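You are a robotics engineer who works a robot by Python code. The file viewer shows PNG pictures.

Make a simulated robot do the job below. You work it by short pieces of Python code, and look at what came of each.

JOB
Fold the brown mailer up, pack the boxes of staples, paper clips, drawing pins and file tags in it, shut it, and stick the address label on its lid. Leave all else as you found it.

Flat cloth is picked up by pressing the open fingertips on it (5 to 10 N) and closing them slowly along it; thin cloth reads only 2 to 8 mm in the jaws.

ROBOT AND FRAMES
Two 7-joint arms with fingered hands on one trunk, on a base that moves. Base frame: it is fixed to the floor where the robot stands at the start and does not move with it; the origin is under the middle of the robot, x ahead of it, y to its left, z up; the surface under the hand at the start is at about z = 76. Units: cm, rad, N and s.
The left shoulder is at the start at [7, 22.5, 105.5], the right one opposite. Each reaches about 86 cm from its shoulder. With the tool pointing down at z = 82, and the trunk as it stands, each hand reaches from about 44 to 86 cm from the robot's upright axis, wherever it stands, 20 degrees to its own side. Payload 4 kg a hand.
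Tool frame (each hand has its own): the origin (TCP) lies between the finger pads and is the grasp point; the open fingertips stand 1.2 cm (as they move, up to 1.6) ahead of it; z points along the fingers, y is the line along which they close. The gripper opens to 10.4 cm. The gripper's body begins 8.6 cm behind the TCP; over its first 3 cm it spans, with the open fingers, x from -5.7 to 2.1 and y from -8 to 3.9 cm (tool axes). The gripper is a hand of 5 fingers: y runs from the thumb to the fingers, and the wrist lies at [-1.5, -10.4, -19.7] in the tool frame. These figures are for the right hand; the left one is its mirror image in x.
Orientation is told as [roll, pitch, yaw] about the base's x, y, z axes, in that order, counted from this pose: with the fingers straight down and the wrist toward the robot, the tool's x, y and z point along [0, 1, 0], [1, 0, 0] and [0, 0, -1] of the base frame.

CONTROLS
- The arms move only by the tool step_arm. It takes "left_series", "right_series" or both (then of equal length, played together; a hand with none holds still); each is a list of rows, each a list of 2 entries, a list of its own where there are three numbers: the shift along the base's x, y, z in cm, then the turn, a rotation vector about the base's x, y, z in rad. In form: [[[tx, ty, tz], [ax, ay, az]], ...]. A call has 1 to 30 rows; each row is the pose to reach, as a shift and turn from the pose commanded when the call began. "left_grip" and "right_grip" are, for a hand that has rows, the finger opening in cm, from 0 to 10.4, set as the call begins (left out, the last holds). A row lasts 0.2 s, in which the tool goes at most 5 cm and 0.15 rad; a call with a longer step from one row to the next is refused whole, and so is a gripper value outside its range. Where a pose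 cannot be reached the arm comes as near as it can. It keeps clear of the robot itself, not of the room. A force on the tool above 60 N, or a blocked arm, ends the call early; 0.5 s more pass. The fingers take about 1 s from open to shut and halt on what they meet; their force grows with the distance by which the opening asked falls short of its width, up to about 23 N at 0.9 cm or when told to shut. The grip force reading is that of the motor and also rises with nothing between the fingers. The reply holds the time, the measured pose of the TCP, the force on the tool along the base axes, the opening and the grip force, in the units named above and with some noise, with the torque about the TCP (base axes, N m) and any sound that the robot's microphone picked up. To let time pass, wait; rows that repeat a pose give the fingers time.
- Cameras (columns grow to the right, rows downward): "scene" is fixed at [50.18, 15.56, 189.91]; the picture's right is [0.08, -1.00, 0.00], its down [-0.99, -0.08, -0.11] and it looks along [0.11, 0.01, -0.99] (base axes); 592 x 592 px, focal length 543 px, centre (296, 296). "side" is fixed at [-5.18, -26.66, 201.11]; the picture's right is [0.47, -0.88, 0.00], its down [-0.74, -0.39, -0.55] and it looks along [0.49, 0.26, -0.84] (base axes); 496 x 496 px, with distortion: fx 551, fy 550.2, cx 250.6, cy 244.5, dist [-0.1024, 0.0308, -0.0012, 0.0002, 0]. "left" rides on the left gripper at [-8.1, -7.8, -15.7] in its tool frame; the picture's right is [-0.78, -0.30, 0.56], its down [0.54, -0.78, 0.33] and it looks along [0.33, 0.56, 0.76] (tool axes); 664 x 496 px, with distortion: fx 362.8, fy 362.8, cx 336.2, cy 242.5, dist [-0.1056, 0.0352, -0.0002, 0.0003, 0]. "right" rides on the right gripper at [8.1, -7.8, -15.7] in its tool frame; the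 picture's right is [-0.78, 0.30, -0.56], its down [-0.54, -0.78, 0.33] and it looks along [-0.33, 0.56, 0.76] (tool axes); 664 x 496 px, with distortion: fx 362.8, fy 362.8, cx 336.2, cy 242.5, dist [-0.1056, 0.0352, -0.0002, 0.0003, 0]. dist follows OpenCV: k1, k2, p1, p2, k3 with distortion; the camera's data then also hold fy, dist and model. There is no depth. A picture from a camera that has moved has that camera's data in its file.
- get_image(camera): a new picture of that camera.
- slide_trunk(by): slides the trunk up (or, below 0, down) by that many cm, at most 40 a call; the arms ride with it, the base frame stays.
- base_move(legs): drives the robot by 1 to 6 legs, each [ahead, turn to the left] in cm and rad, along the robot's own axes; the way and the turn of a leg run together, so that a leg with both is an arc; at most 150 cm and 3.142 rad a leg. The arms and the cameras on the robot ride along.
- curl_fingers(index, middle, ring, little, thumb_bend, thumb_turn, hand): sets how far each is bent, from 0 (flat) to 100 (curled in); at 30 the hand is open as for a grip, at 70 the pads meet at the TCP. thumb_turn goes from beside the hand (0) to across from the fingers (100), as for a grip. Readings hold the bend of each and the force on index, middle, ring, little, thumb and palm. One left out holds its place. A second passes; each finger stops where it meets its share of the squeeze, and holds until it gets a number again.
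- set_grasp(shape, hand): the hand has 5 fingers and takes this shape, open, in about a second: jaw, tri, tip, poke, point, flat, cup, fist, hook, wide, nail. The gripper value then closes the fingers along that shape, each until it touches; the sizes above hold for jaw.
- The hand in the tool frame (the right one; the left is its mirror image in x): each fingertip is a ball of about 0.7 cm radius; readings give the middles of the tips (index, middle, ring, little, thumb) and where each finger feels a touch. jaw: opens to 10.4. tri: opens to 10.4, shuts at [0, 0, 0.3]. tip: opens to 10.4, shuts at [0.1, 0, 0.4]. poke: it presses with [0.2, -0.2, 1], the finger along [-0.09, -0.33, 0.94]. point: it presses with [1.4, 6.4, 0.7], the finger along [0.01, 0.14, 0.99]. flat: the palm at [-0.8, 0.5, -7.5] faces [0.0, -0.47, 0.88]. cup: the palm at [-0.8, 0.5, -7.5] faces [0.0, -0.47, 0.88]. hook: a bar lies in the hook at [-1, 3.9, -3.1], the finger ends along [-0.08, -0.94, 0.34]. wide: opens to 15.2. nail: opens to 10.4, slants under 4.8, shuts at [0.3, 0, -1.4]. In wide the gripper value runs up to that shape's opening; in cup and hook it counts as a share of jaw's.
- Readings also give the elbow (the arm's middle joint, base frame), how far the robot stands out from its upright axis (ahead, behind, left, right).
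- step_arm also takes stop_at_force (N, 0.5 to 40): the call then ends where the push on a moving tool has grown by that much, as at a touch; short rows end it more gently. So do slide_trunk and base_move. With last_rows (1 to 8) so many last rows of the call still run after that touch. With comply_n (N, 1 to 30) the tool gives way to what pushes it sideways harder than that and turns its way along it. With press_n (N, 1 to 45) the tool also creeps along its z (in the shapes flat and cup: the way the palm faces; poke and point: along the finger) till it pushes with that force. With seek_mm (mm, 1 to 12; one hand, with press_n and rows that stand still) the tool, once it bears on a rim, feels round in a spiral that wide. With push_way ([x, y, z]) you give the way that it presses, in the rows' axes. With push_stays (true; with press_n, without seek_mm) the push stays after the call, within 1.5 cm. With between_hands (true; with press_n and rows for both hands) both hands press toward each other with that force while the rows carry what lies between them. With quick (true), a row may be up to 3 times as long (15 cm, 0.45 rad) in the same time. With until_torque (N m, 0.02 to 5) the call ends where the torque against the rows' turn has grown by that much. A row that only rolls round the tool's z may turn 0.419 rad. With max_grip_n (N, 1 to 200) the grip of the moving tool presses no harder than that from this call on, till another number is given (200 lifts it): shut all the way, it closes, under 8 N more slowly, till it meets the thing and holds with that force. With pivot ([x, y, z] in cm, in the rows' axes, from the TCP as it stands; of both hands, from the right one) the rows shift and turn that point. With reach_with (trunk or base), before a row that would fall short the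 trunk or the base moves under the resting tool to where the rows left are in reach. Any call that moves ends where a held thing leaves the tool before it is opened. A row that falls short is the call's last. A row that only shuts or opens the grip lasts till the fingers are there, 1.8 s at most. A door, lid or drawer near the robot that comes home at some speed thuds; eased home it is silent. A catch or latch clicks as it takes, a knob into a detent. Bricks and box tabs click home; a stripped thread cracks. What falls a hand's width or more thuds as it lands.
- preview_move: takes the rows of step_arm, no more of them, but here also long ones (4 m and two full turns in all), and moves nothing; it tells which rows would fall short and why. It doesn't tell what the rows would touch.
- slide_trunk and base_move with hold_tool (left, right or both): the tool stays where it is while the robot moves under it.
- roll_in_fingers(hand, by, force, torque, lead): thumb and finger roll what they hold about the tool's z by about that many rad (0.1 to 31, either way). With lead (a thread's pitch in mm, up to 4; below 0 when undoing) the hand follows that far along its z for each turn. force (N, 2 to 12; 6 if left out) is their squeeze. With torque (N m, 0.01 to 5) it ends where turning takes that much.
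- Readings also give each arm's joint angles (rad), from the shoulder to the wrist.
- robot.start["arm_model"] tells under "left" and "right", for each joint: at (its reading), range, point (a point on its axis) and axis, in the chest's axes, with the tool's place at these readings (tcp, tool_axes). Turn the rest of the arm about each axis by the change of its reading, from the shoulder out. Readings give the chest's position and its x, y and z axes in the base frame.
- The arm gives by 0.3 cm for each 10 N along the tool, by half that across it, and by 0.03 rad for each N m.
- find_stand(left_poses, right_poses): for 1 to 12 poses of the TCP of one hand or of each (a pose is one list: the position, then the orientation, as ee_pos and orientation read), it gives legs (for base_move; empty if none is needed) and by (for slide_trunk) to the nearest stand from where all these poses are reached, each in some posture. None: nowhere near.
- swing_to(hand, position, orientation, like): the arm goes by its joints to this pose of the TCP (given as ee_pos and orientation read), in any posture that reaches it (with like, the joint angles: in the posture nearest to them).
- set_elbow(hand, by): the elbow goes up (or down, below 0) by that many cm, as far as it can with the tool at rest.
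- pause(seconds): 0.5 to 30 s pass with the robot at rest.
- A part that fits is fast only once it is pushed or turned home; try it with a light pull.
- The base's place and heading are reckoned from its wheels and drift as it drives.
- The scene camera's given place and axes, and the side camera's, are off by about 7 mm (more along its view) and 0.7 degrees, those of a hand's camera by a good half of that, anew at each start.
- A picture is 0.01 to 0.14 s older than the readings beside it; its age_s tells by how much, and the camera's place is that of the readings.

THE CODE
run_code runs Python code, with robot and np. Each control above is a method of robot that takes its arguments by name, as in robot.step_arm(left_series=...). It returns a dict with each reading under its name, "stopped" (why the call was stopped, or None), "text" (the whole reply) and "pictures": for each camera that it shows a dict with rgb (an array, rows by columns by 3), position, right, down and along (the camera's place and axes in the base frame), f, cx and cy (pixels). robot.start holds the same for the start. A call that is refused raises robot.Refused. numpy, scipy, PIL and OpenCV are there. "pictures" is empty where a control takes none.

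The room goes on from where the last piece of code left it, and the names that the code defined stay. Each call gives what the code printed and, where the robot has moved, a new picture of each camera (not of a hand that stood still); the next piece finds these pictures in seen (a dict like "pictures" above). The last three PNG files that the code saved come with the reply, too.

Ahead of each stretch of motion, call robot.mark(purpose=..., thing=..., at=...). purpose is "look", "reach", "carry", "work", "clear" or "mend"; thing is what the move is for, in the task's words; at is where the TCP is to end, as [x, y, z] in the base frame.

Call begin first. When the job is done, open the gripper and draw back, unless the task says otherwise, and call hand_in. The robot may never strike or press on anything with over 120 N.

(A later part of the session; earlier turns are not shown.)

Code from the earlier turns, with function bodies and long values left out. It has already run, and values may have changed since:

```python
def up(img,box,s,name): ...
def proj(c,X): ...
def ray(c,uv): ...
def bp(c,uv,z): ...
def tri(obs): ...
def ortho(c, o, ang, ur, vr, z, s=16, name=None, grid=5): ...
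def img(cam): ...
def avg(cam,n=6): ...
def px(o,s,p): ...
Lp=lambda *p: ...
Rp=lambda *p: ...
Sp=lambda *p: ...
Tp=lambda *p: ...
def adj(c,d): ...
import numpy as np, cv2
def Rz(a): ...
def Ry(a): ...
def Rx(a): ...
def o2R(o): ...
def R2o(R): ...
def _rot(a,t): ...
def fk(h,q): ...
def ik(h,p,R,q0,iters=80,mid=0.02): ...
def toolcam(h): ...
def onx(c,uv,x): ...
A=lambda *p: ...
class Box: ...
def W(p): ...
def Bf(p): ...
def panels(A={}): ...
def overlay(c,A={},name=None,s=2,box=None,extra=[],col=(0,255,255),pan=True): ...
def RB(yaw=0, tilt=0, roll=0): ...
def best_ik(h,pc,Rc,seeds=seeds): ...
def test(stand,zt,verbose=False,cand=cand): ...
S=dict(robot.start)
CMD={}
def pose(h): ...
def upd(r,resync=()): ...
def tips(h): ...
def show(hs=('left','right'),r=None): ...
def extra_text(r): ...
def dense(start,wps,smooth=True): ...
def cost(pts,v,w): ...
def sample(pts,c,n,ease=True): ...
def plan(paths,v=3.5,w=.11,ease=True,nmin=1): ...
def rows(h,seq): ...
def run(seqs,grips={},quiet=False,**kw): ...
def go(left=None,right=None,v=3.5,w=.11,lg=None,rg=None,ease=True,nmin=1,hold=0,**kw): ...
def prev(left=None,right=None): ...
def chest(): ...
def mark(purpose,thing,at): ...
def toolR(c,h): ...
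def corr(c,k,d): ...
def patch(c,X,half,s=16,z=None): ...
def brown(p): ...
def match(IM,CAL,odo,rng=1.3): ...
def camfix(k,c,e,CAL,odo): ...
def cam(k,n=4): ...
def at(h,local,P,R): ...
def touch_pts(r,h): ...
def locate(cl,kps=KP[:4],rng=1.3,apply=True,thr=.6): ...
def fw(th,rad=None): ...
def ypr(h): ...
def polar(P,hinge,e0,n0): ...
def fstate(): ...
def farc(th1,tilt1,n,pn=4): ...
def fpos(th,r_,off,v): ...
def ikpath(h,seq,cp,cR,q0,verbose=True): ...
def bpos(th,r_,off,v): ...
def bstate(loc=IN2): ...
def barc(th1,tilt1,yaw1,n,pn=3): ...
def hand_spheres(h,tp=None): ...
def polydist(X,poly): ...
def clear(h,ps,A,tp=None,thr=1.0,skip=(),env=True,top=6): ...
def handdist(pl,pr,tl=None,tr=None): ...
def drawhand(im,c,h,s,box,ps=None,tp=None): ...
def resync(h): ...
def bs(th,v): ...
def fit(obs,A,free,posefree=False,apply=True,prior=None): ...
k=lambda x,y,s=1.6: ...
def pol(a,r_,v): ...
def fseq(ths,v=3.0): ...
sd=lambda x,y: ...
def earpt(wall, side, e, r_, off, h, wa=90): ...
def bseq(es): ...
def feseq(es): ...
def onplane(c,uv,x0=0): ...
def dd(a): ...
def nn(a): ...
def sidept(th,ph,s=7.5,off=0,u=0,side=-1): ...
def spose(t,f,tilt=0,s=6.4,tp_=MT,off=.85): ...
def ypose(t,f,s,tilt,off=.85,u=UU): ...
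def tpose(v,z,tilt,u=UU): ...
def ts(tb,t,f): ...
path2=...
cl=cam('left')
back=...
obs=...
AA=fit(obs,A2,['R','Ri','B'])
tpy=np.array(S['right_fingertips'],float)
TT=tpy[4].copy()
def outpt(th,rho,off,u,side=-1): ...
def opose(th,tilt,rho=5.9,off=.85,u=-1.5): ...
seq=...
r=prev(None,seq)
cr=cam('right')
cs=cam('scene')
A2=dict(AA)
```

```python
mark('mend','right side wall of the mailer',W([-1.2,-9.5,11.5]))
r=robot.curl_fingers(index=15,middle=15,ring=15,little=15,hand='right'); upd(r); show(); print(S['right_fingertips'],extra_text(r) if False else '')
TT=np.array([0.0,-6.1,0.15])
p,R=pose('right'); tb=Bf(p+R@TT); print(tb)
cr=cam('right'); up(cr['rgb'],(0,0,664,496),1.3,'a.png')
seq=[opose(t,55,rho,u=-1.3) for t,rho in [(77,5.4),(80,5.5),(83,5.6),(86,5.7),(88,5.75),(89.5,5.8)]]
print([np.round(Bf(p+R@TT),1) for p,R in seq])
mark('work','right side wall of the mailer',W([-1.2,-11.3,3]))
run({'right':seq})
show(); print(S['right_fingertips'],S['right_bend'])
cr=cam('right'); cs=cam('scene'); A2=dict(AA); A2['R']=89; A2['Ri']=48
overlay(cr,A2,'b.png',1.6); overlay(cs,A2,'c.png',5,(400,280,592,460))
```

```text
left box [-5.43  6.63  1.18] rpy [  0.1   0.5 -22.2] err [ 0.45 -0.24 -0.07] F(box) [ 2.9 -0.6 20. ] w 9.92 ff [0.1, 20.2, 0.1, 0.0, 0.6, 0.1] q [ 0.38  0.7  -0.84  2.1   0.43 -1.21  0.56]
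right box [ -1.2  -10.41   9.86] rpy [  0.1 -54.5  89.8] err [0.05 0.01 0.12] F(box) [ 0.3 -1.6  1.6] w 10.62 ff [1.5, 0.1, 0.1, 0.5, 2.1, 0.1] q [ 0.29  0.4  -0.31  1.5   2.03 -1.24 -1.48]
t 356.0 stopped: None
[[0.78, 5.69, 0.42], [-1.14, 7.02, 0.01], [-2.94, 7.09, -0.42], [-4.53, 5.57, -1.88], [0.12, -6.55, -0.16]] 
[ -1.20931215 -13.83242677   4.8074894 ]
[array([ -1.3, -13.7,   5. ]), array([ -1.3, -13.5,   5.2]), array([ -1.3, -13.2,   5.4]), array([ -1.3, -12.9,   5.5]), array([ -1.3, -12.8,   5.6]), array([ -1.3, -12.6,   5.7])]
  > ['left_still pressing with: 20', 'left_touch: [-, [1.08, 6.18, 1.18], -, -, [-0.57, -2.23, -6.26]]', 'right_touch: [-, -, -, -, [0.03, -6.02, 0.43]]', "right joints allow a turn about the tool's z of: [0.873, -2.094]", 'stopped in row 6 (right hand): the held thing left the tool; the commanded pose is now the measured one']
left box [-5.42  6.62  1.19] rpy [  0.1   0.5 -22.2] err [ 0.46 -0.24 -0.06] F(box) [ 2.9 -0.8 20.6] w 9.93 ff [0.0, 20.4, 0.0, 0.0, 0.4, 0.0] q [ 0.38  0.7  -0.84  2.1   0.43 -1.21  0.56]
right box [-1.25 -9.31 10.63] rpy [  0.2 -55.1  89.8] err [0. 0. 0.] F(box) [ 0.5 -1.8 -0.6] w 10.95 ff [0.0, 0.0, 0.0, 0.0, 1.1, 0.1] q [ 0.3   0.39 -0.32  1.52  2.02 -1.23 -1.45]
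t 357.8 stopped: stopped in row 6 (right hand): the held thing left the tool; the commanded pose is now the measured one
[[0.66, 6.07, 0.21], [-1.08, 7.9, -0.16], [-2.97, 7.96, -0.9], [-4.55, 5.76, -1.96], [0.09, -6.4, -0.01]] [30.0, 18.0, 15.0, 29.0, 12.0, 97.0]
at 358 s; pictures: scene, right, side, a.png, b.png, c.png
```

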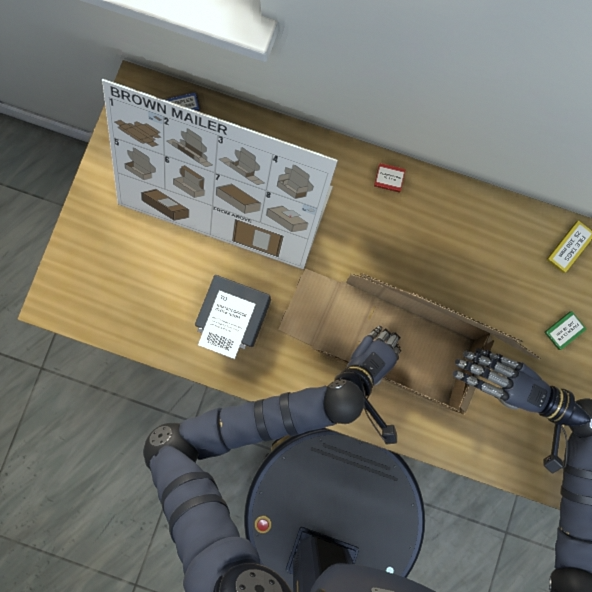

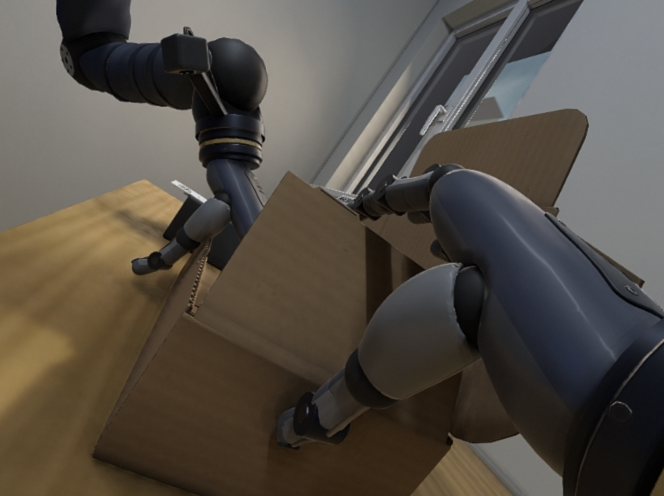

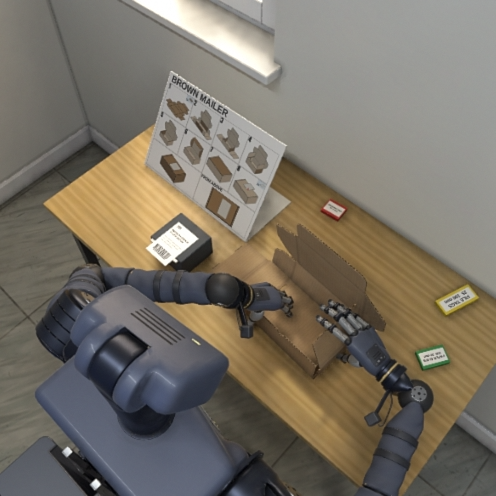

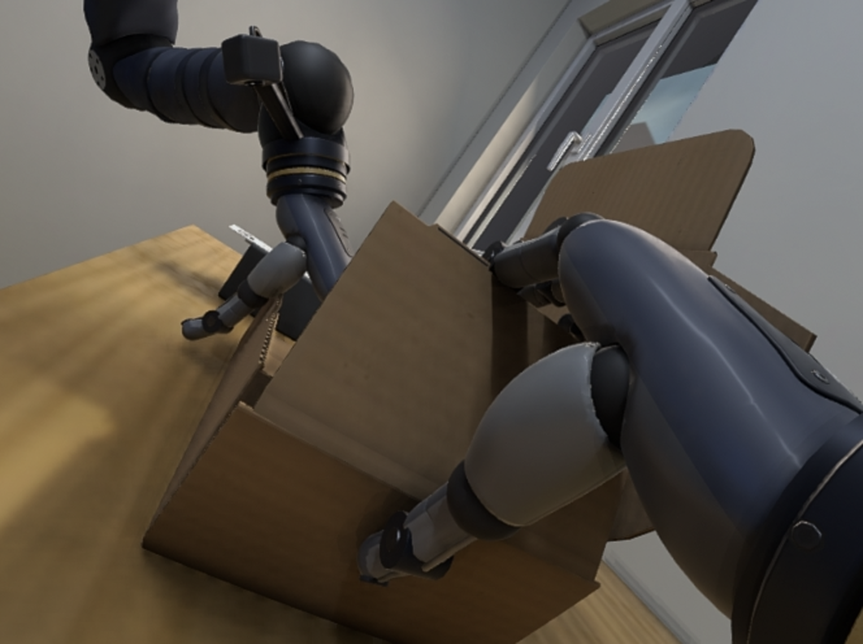

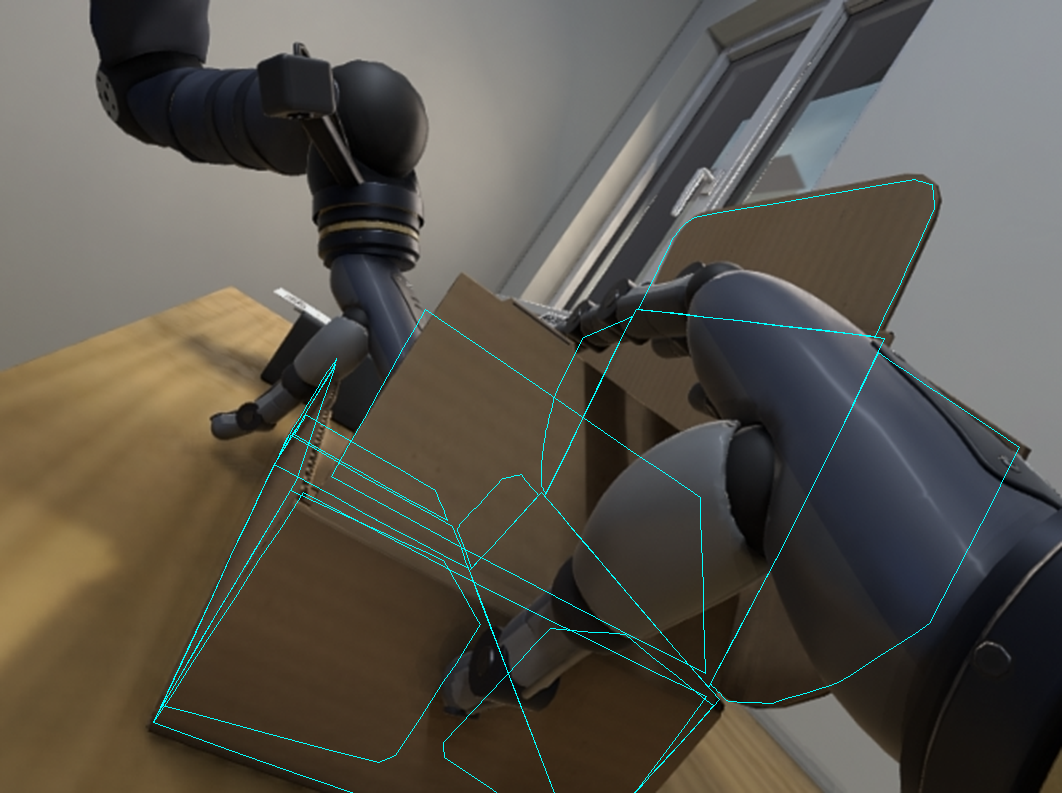

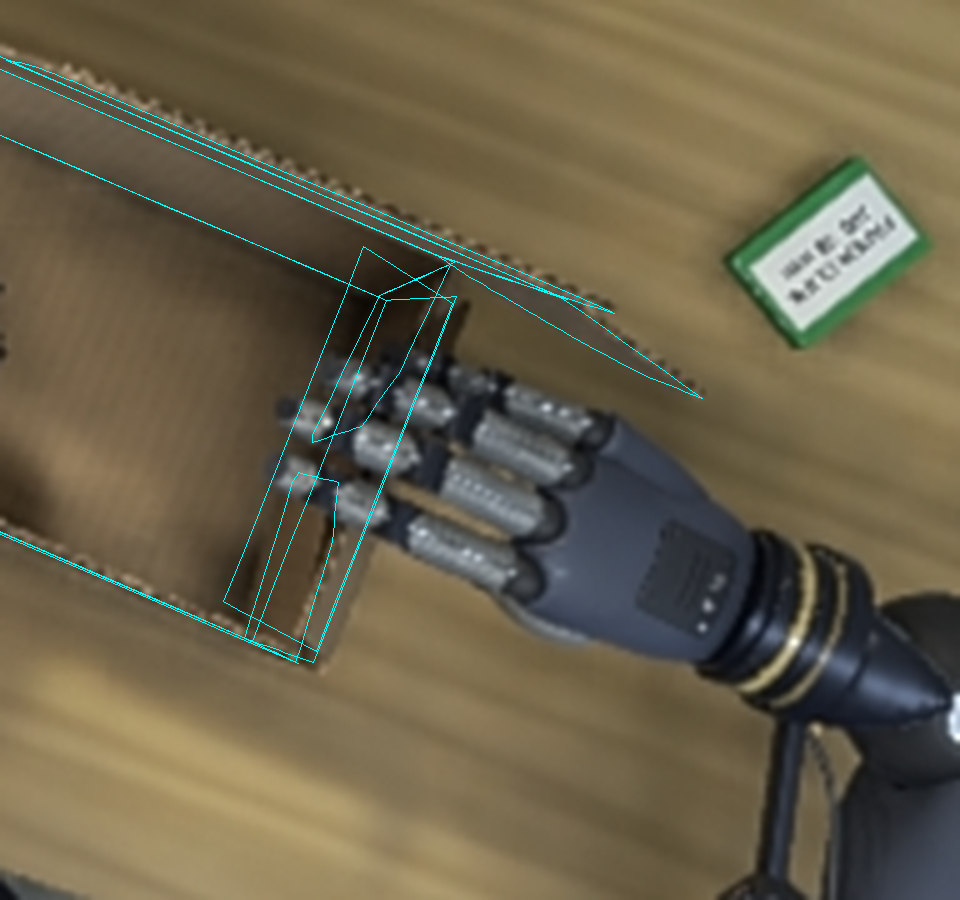

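```python
obs=[(cr,k(298,503),'R',3),(cr,k(462,273),'Ri',3),(cr,k(721,712),'R',2),(cr,k(600,367),'Ri',(2,3)),(cs,(400+318/5,280+672/5),'R',3)]
A2=fit(obs,A2,['R','Ri']); overlay(cr,A2,'b.png',1.6)
TT=np.array([0.08,-6.35,0.0])
for ti,rho in [(55,5.7),(66,6.5),(70,6.4),(72,6.4)]:
    q=opose(89,ti,rho,u=-1.3); e=W(sidept(89,A2['Ri'],u=0)); print(ti,np.round((e-q[0])@q[1],2))
seq=[opose(t,ti,rho,u=-1.3) for t,ti,rho in [(88,57,5.7),(88.5,60,5.85),(89,63.5,6.0),(89,67,6.2),(89,69.5,6.35),(89,71,6.4)]]
r=prev(None,seq)
print([ (j['range']) for j in robot.start['arm_model']['right']['joints']] if 'joints' in robot.start['arm_model']['right'] else robot.start['arm_model']['right'].keys())
```

```text
{'R': 83.8, 'Ri': 33.3} pose  res(mm) [ 0.5  0.2  0.7 -0.5 -1.3 -0.4  1.   4.6 -0.9]
55 [-1.22  3.92 -1.08]
66 [-1.22  3.21  1.24]
70 [-1.22  3.2   1.87]
72 [-1.22  3.12  2.2 ]
preview: every row is in reach
right fingertips at the last pose, as now bent (base frame): [[48.1, -17.4, 94.4], [49.9, -17.8, 96.3], [51.5, -19.0, 96.6], [52.4, -21.1, 94.8], [47.3, -21.7, 82.7]]
dict_keys(['at', 'range', 'point', 'axis', 'slides', 'tcp', 'tool_axes'])
at 358 s; pictures: scene, side, b.png
```

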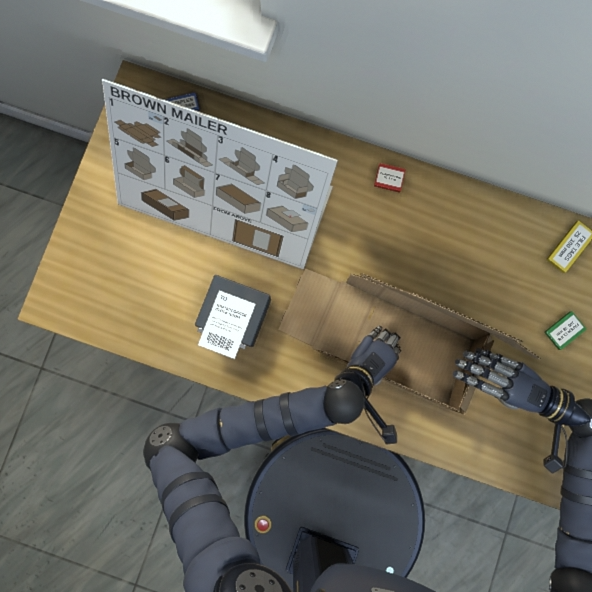

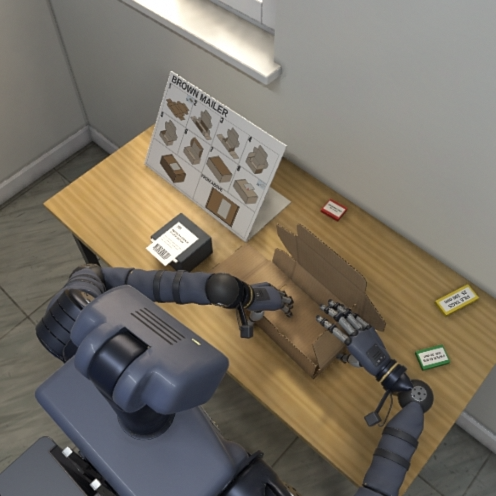

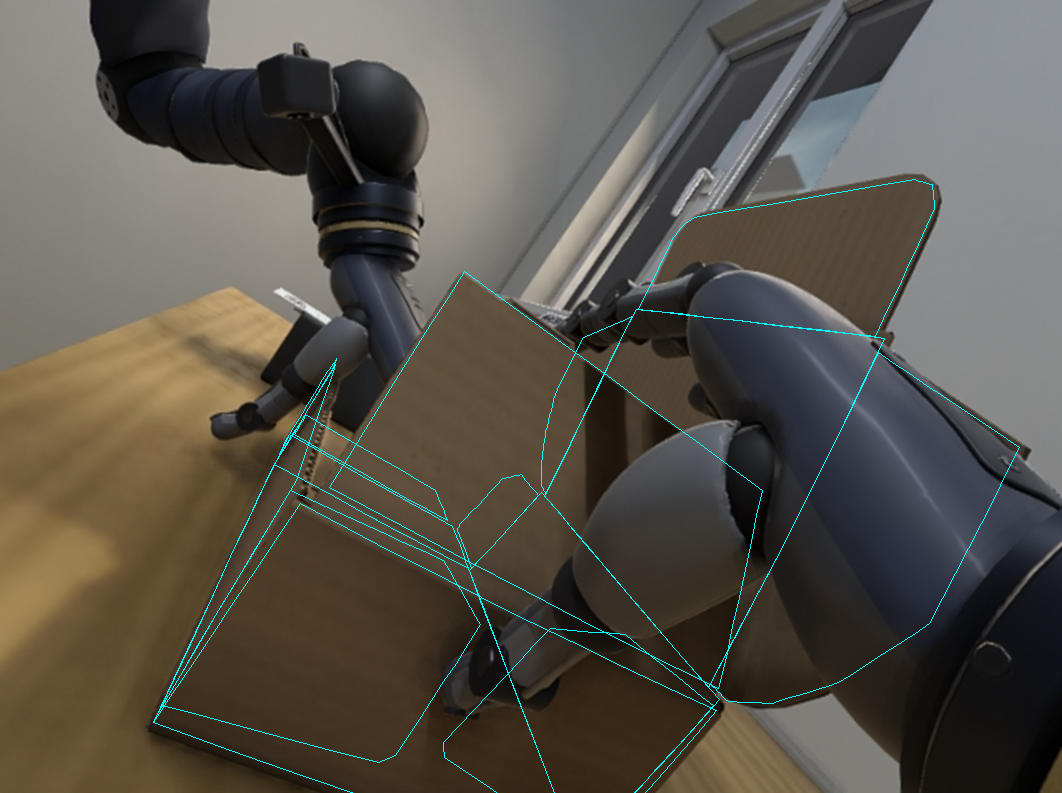

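```python
seq=[opose(t,ti,rho,off=.75,u=-1.3) for t,ti,rho in [(88,57,5.7),(88.5,60,5.85),(89,63.5,6.0),(89.5,67,6.2),(90,70,6.35),(90,72,6.4),(90,73,6.4)]]
r=prev(None,seq); assert 'every row' in r['text']
run({'right':seq}); show()
cr=cam('right'); A2['R']=89; overlay(cr,A2,'a.png',1.6)
r=robot.curl_fingers(index=62,middle=62,ring=62,little=62,hand='right'); upd(r); print(S['right_fingertips'],S['right_bend'])
r=robot.pause(seconds=1.5); upd(r); print(S['right_fingertips'],S['right_bend'], S.get('right_touch')); show()
cr=cam('right'); overlay(cr,A2,'b.png',1.6)
```

```text
preview: every row is in reach
right fingertips at the last pose, as now bent (base frame): [[48.1, -17.6, 94.6], [49.8, -18.1, 96.4], [51.4, -19.3, 96.7], [52.3, -21.3, 94.9], [47.4, -21.5, 82.7]]
  > ['left_still pressing with: 20', 'left_touch: [-, [1.07, 6.2, 1.09], -, -, [-0.61, -2.23, -6.36]]', 'right_touch: [-, -, -, -, [-0.02, -6.11, 0.58]]', "right joints allow a turn about the tool's z of: [1.222, -1.745]"]
left box [-5.4   6.61  1.16] rpy [  0.1   0.5 -22.2] err [ 0.48 -0.25 -0.09] F(box) [ 3.5 -1.6 20.7] w 9.92 ff [0.1, 19.7, 0.0, 0.1, 0.7, 0.1] q [ 0.38  0.7  -0.84  2.1   0.43 -1.21  0.56]
right box [ -1.43 -10.7   12.39] rpy [ -0.1 -72.7  89.8] err [-0.21 -0.11  0.02] F(box) [ 0.9 -1.8 -0.4] w 12.47 ff [0.0, 0.0, 0.1, 0.1, 1.4, 0.0] q [ 0.25  0.28 -0.2   1.37  2.23 -1.38 -1.64]
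t 359.7 stopped: None
[[0.82, 5.29, 0.54], [-1.28, 6.82, 0.49], [-3.24, 6.33, -0.17], [-4.6, 4.02, -1.09], [-0.01, -6.41, 0.04]] [33.0, 25.0, 27.0, 46.0, 37.0, 97.0]
[[0.53, 3.3, 0.69], [-1.2, 4.44, 0.79], [-2.92, 3.96, 0.39], [-4.87, 3.73, -1.0], [0.08, -6.31, -0.05]] [47.0, 40.0, 44.0, 47.0, 36.0, 97.0] [None, None, None, None, [0.03, -6.17, 0.74]]
left box [-5.43  6.63  1.17] rpy [  0.1   0.5 -22.2] err [ 0.45 -0.24 -0.08] F(box) [ 3.3 -0.3 20.2] w 9.95 ff [0.1, 20.2, 0.1, 0.1, 0.6, 0.1] q [ 0.38  0.7  -0.85  2.1   0.43 -1.21  0.56]
right box [ -1.45 -10.69  12.38] rpy [  0.1 -72.6  89.8] err [-0.23 -0.09  0.01] F(box) [-0.  -0.2 -1.5] w 8.09 ff [0.1, 0.0, 0.0, 0.0, 1.2, 0.0] q [ 0.25  0.28 -0.2   1.37  2.23 -1.38 -1.64]
t 362.5 stopped: None
at 363 s; pictures: scene, right, side, a.png, b.png
```

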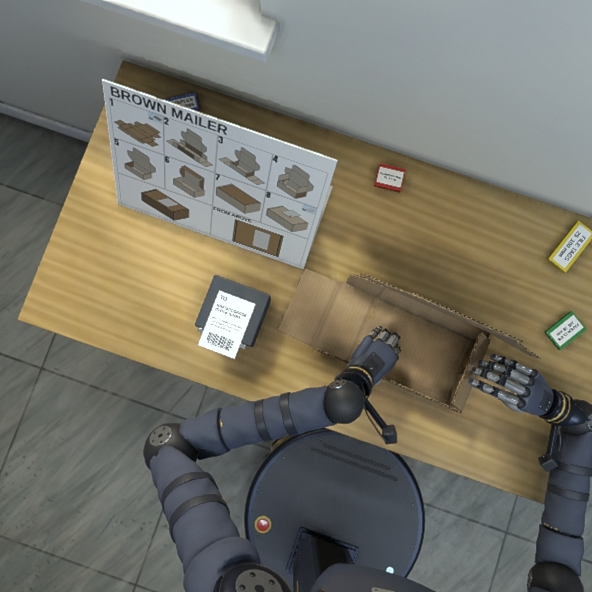

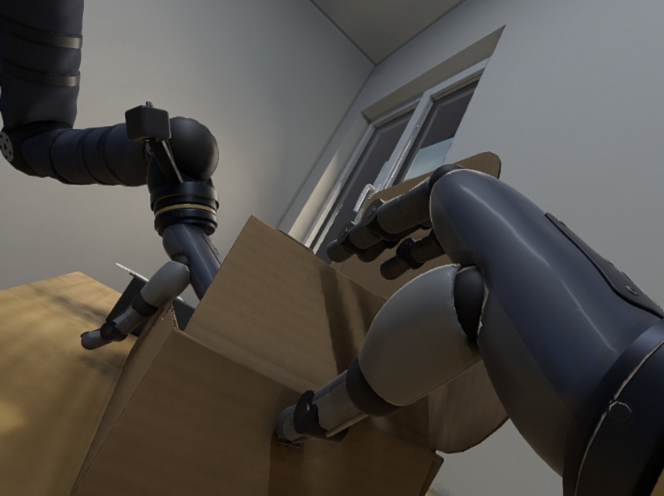

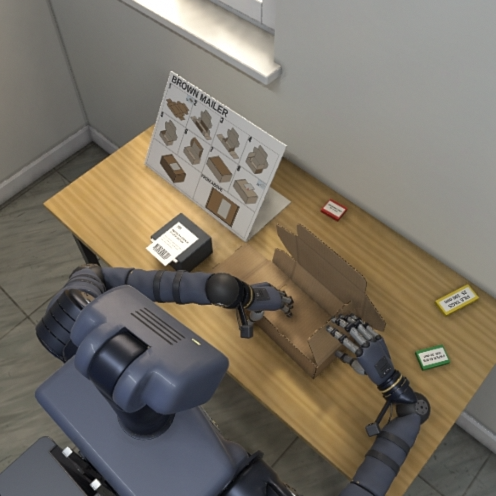

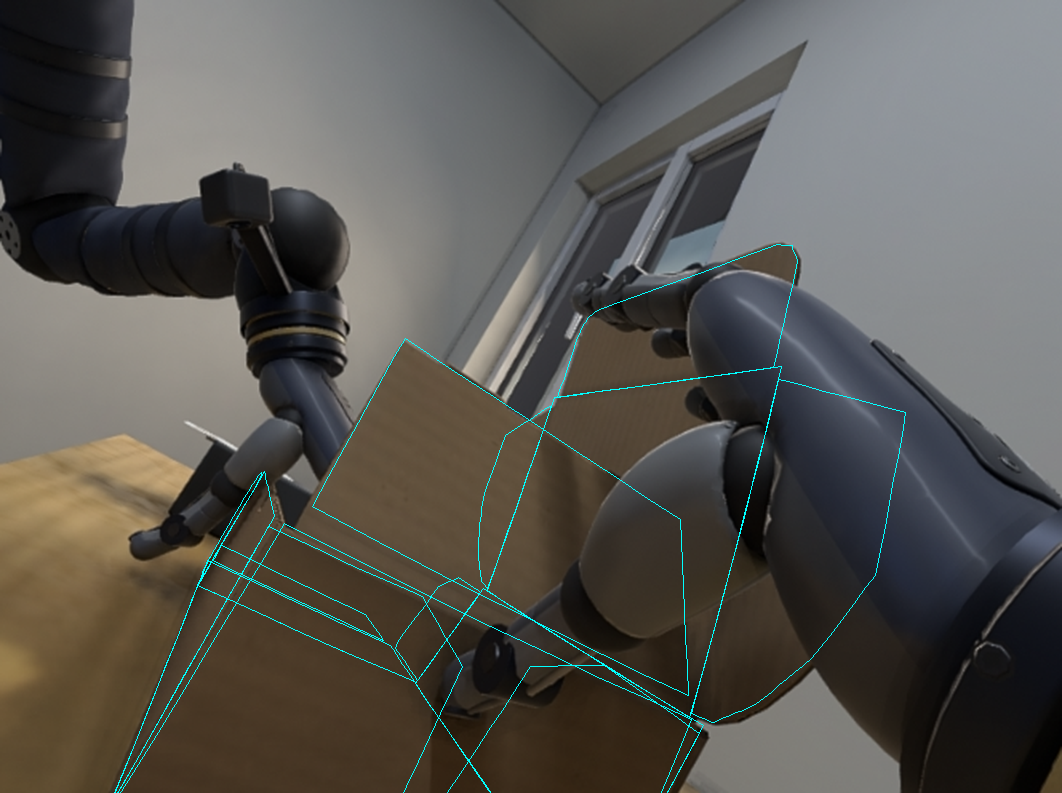

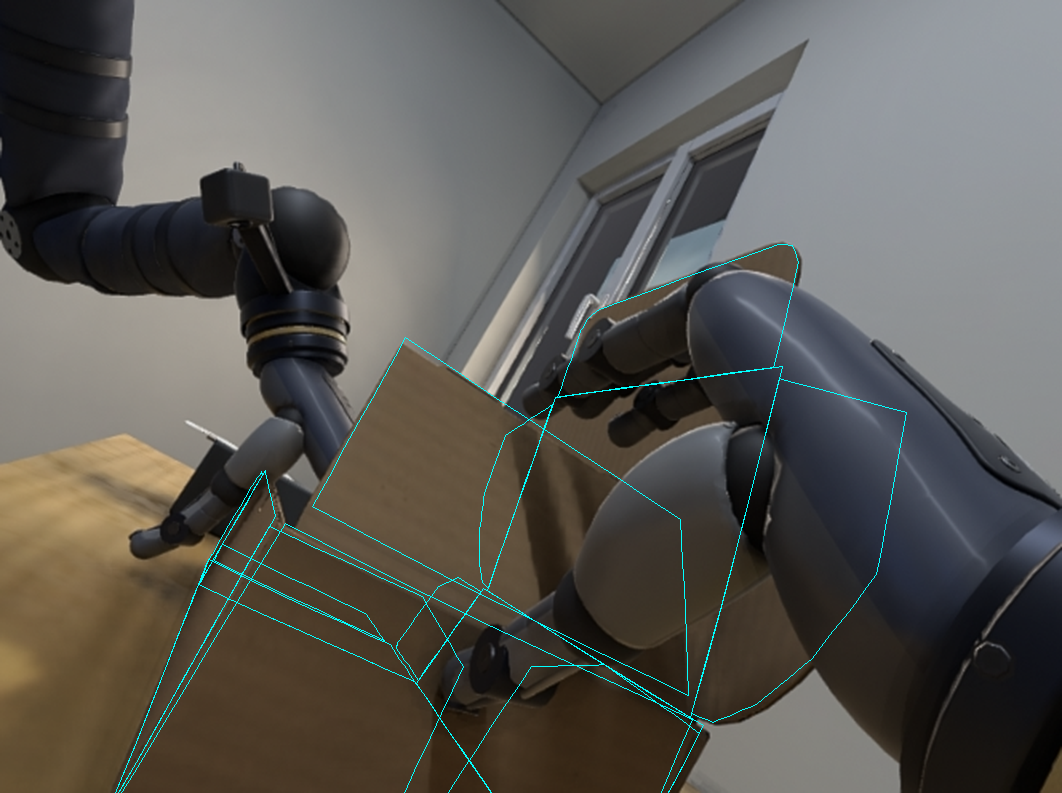

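```python
r=robot.pause(seconds=2.5); upd(r); print(S['right_fingertips'],S['right_bend'], S.get('right_touch')); show()
tpy=np.array(S['right_fingertips'],float)
print([np.round(Bf(t),1) for t in tips('right')])
for t in tips('right')[:4]: print(np.round(ts(Bf(t),89,33),2))
cr=cam('right'); overlay(cr,A2,'b.png',1.6)
```

```text
[[0.62, 2.98, 0.85], [-1.02, 1.86, 0.41], [-2.68, 1.75, -0.02], [-4.77, 3.74, -1.08], [0.08, -6.31, -0.05]] [49.0, 61.0, 62.0, 47.0, 36.0, 98.0] [None, None, None, None, [0.07, -6.06, 0.72]]
left box [-5.43  6.63  1.17] rpy [  0.1   0.5 -22.2] err [ 0.45 -0.24 -0.08] F(box) [ 3.3  0.1 20. ] w 9.95 ff [0.0, 20.3, 0.0, 0.1, 0.5, 0.0] q [ 0.38  0.7  -0.85  2.1   0.43 -1.21  0.56]
right box [ -1.44 -10.68  12.38] rpy [ -0.1 -72.7  89.8] err [-0.22 -0.09  0.01] F(box) [ 0.2 -1.8 -0.1] w 7.86 ff [0.0, 0.0, 0.0, 0.0, 1.1, 0.0] q [ 0.25  0.28 -0.2   1.37  2.23 -1.38 -1.64]
t 365.0 stopped: None
[array([-2.1, -9. , 15. ]), array([-0.4, -9.7, 14. ]), array([  1.2, -10.2,  14.1]), array([  3.3, -10.6,  16.3]), array([ -1.5, -12.6,   6.4])]
[7.09 1.29]
[5.89 1.44]
[5.67 1.83]
[7.33 3.37]
at 365 s; pictures: scene, side, b.png
```

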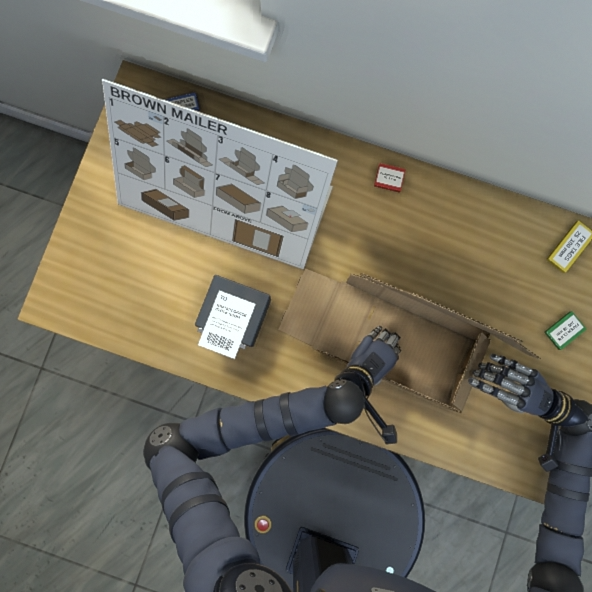

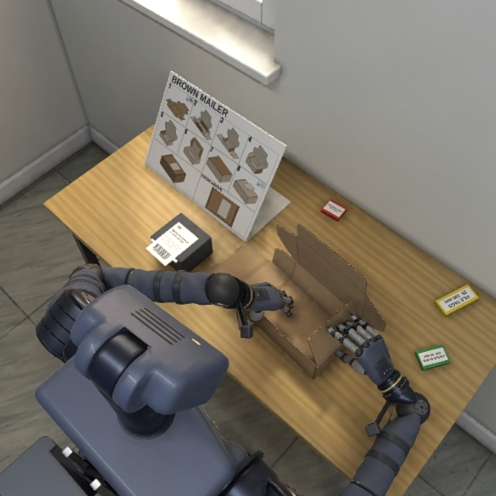

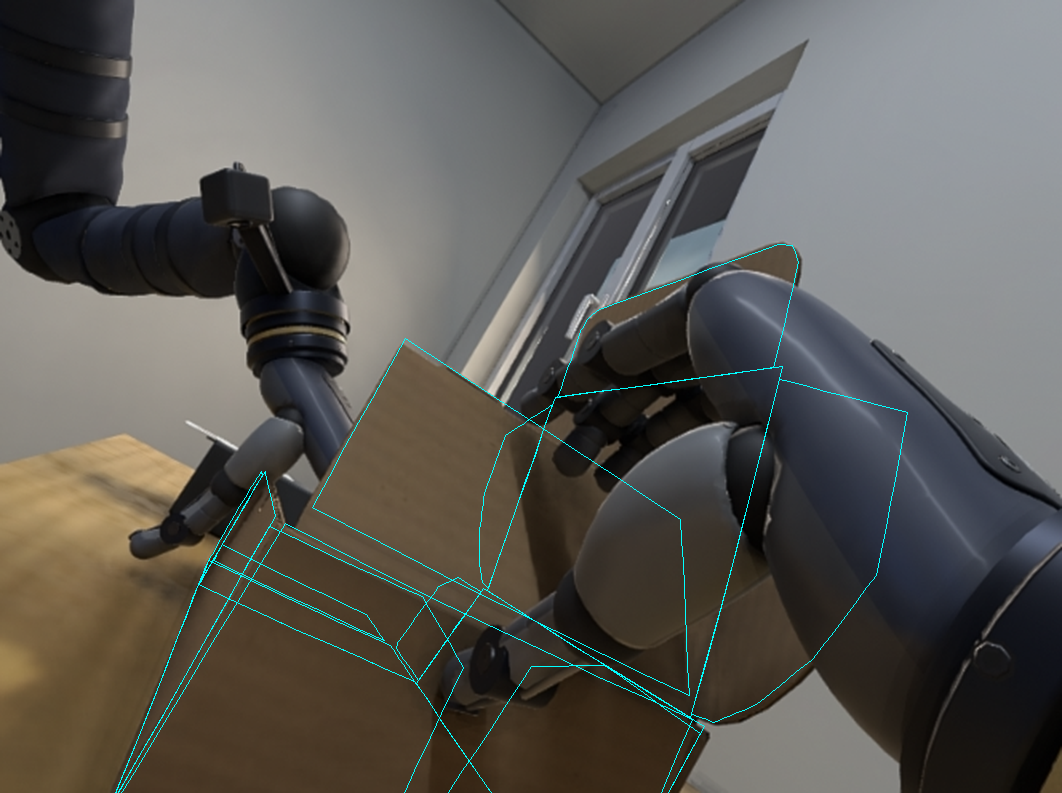

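```python
r=robot.curl_fingers(index=62,little=62,hand='right'); upd(r); print(S['right_fingertips'],S['right_bend'])
r=robot.pause(seconds=0.8); upd(r); print(S['right_fingertips'],S['right_bend'], S.get('right_touch')); show()
tpy=np.array(S['right_fingertips'],float)
for t in tips('right')[:4]: print(np.round(ts(Bf(t),89,33),2))
```

```text
[[0.62, 2.98, 0.85], [-1.02, 1.86, 0.41], [-2.68, 1.75, -0.02], [-4.71, 3.41, -0.97], [0.08, -6.31, -0.05]] [49.0, 61.0, 62.0, 49.0, 36.0, 98.0]
[[0.62, 2.98, 0.85], [-1.02, 1.86, 0.41], [-2.68, 1.75, -0.02], [-4.71, 3.41, -0.97], [0.08, -6.31, -0.05]] [49.0, 61.0, 62.0, 49.0, 36.0, 98.0] [None, None, None, None, [0.03, -6.14, 0.65]]
left box [-5.45  6.6   1.17] rpy [ -0.1   0.4 -22.3] err [ 0.43 -0.27 -0.08] F(box) [ 3.7 -0.9 20.3] w 9.85 ff [0.0, 20.2, 0.1, 0.0, 0.6, 0.1] q [ 0.38  0.7  -0.85  2.1   0.43 -1.21  0.56]
right box [ -1.45 -10.69  12.38] rpy [ -0.1 -72.7  89.8] err [-0.23 -0.09  0.01] F(box) [-0.1 -1.2 -0.5] w 7.84 ff [0.1, 0.0, 0.0, 0.1, 1.1, 0.0] q [ 0.25  0.28 -0.2   1.37  2.23 -1.38 -1.64]
t 366.7 stopped: None
[7.09 1.29]
[5.89 1.44]
[5.67 1.84]
[7.03 3.19]
at 367 s; pictures: scene, side
```

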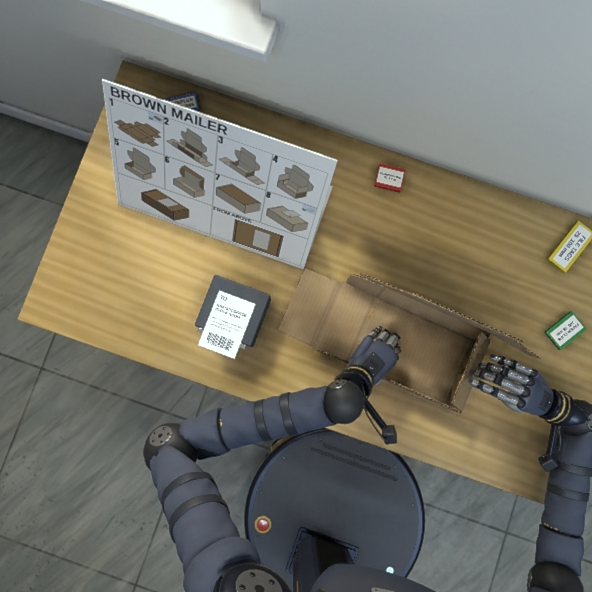

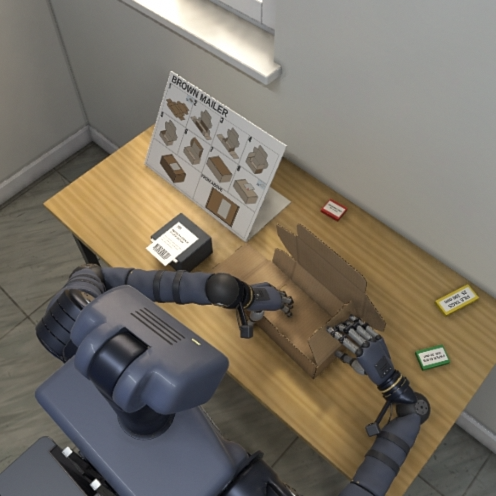

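```python
c0=CMD['right']; ty=c0[1][:,1]; tz=c0[1][:,2]
run({'right':[(c0[0]-ty*d-tz*(0.33*d),c0[1]) for d in [0.3,0.8,1.4,1.8]]})
show()
c1=CMD['right']
run({'right':[(c0[0]-ty*d-tz*.6,c0[1]) for d in [1.95,2.1,2.25,2.4,2.55,2.7,2.8,2.8,2.8,2.8]]},{'right':5.6})
show(); print(S['right_fingertips'],S['right_bend'], S.get('right_shape'))
print([np.round(Bf(t),1) for t in tips('right')])
cr=cam('right'); overlay(cr,A2,'b.png',1.6)
```

```text
> ['left_still pressing with: 20', 'left_touch: [-, [1.02, 6.23, 1.1], -, -, [-0.58, -2.17, -6.32]]', 'right_touch: [-, [-1.07, 1.46, 1.17], -, -, -]', "right joints allow a turn about the tool's z of: [1.396, -1.745]"]
left box [-5.45  6.63  1.17] rpy [  0.1   0.3 -22.2] err [ 0.43 -0.23 -0.08] F(box) [ 2.1 -1.8 20.6] w 9.85 ff [0.1, 20.0, 0.1, 0.1, 0.6, 0.1] q [ 0.38  0.7  -0.85  2.1   0.43 -1.21  0.56]
right box [ -1.2  -11.54  10.75] rpy [ -0.1 -72.7  89.8] err [ 0.02  0.14 -0.07] F(box) [0.3 0.  0.8] w 7.74 ff [0.0, 0.4, 0.0, 0.1, 0.3, 0.0] q [ 0.25  0.28 -0.19  1.31  2.24 -1.43 -1.67]
t 368.0 stopped: None
  > ['left_mean force: [3.2, -2.47, 19.73]', 'left_still pressing with: 20', 'left_touch: [-, [0.84, 6.32, 1.16], -, -, [-0.59, -2.17, -6.36]]', 'right_mean force: [0.66, -1.91, 15.33]', 'right_touch: [-, -, -, -, [0.42, -3.15, 1.02]]', "right joints allow a turn about the tool's z of: [1.396, -1.571]"]
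  !! off target right [-0.1 -0.   1. ]
left box [-5.59  6.64  1.16] rpy [  0.1   0.3 -22.2] err [ 0.29 -0.22 -0.09] F(box) [ 3.5 -1.  19.3] w 9.95 ff [0.0, 19.3, 0.1, 0.0, 0.5, 0.1] q [ 0.38  0.7  -0.85  2.1   0.43 -1.21  0.56]
right box [ -1.27 -12.03  10.87] rpy [ -1.1 -73.5  91. ] err [0. 0. 0.] F(box) [ 1.4 -1.2 19.6] w 6.2 ff [0.1, 0.0, 0.0, 0.0, 18.3, 0.1] q [ 0.26  0.28 -0.18  1.29  2.25 -1.45 -1.69]
t 370.5 stopped: None
[[0.57, 3.5, 0.38], [-1.06, 3.47, 0.36], [-2.68, 3.59, 0.1], [-4.15, 3.83, -1.24], [-0.09, -2.72, 0.35]] [48.0, 48.0, 48.0, 49.0, 39.0, 100.0] jaw
[array([ -1.9, -10.7,  14.1]), array([ -0.2, -10.7,  14.1]), array([  1.4, -10.9,  14.3]), array([  2.9, -12.1,  14.9]), array([ -1.2, -12.5,   8.2])]
at 371 s; pictures: scene, right, side, b.png
```

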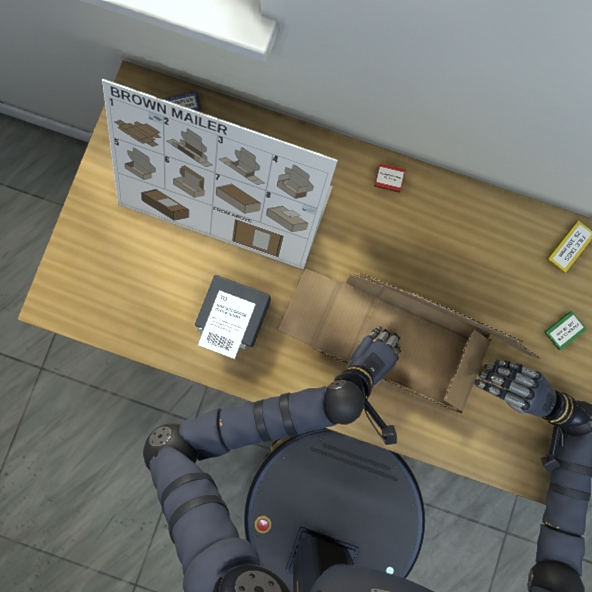

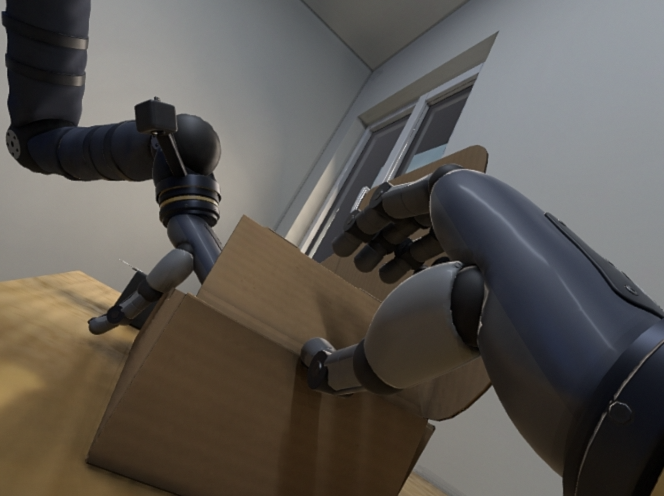

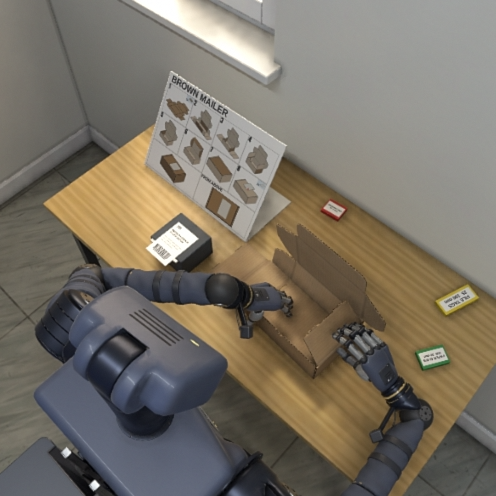

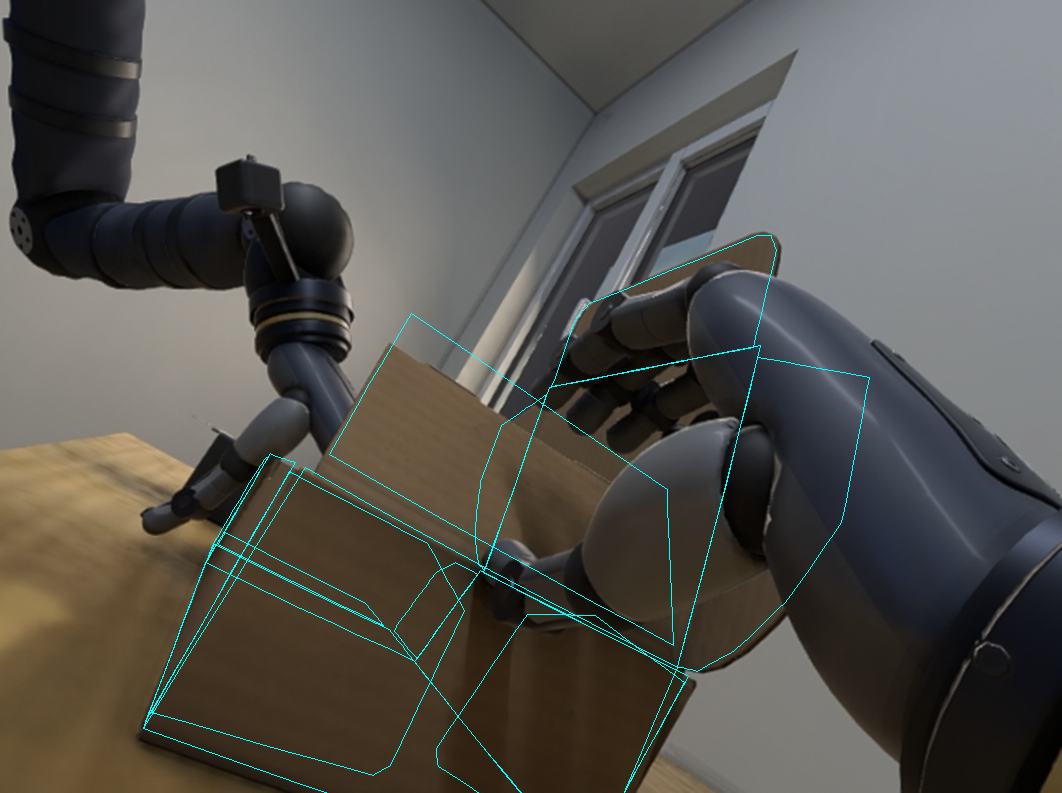

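```python
CMD['right']=(c0[0]-ty*2.8-tz*.6,c0[1])
TT=np.array([0.0,-3.5,0.4]); FT=np.array([-0.25,3.5,0.38])
print(Bf(CMD['right'][0]+CMD['right'][1]@TT))
mark('mend','right side wall of the mailer',tpose(-12.6,5.6,58)[0])
U2=-1.2
seq=[tpose(v,z,ti,U2) for v,z,ti in [(-12.6,7.2,73),(-12.55,8.0,73),(-12.6,8.35,73),(-13.1,8.35,73),(-13.9,8.2,73),(-15,7.9,73),(-16.3,7.35,73),(-17.4,6.7,72.5),(-17.7,5.7,72),(-17.2,4.8,71.5),(-16.3,4.4,71)]]
seq+=[opose(t,ti,5.6,u=U2) for t,ti in [(58,70),(63,68.5),(69,66.5),(75,64),(80,62),(84,60),(87,59),(89,58)]]
r=prev(None,seq); assert 'every row' in r['text']
run({'right':seq})
show(); print(S['right_fingertips'],S['right_bend'])
print([np.round(Bf(t),1) for t in tips('right')])
cr=cam('right'); A2['Ri']=52; overlay(cr,A2,'b.png',1.6)
```

```text
[ -1.22       -12.62664237   6.40628958]
preview: every row is in reach
right fingertips at the last pose, as now bent (base frame): [[48.1, -18.0, 87.9], [49.7, -18.5, 87.8], [51.1, -19.2, 88.1], [52.2, -20.7, 88.9], [47.5, -21.6, 82.5]]
  > ['left_still pressing with: 20', 'left_touch: [-, [0.98, 6.23, 1.1], -, -, [-0.54, -2.18, -6.26]]', 'right_touch: [-, -, -, -, [-0.02, -3.23, 0.91]]', "right joints allow a turn about the tool's z of: [1.047, -1.92]"]
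left box [-5.53  6.62  1.17] rpy [ -0.1   0.5 -22.4] err [ 0.35 -0.24 -0.08] F(box) [ 3.5 -1.7 19. ] w 9.95 ff [0.0, 19.4, 0.0, 0.1, 0.3, 0.0] q [ 0.38  0.7  -0.85  2.1   0.43 -1.21  0.56]
right box [ -1.11 -11.06   8.83] rpy [ -0.1 -57.9  90.1] err [0.09 0.07 0.17] F(box) [ 0.6 -2.7  1.1] w 5.66 ff [0.0, 0.2, 0.0, 0.0, 1.2, 0.0] q [ 0.27  0.37 -0.28  1.43  2.07 -1.3  -1.56]
t 374.8 stopped: None
[[0.57, 3.5, 0.38], [-1.06, 3.47, 0.36], [-2.68, 3.59, 0.1], [-4.15, 3.83, -1.24], [-0.01, -3.66, 0.25]] [48.0, 49.0, 48.0, 48.0, 48.0, 100.0]
[array([-1.7, -8.9, 11.6]), array([-0.1, -8.9, 11.6]), array([ 1.6, -9.1, 11.8]), array([  3. , -10.1,  12.7]), array([ -1.1, -12.8,   5.6])]
at 375 s; pictures: scene, right, side, b.png
```

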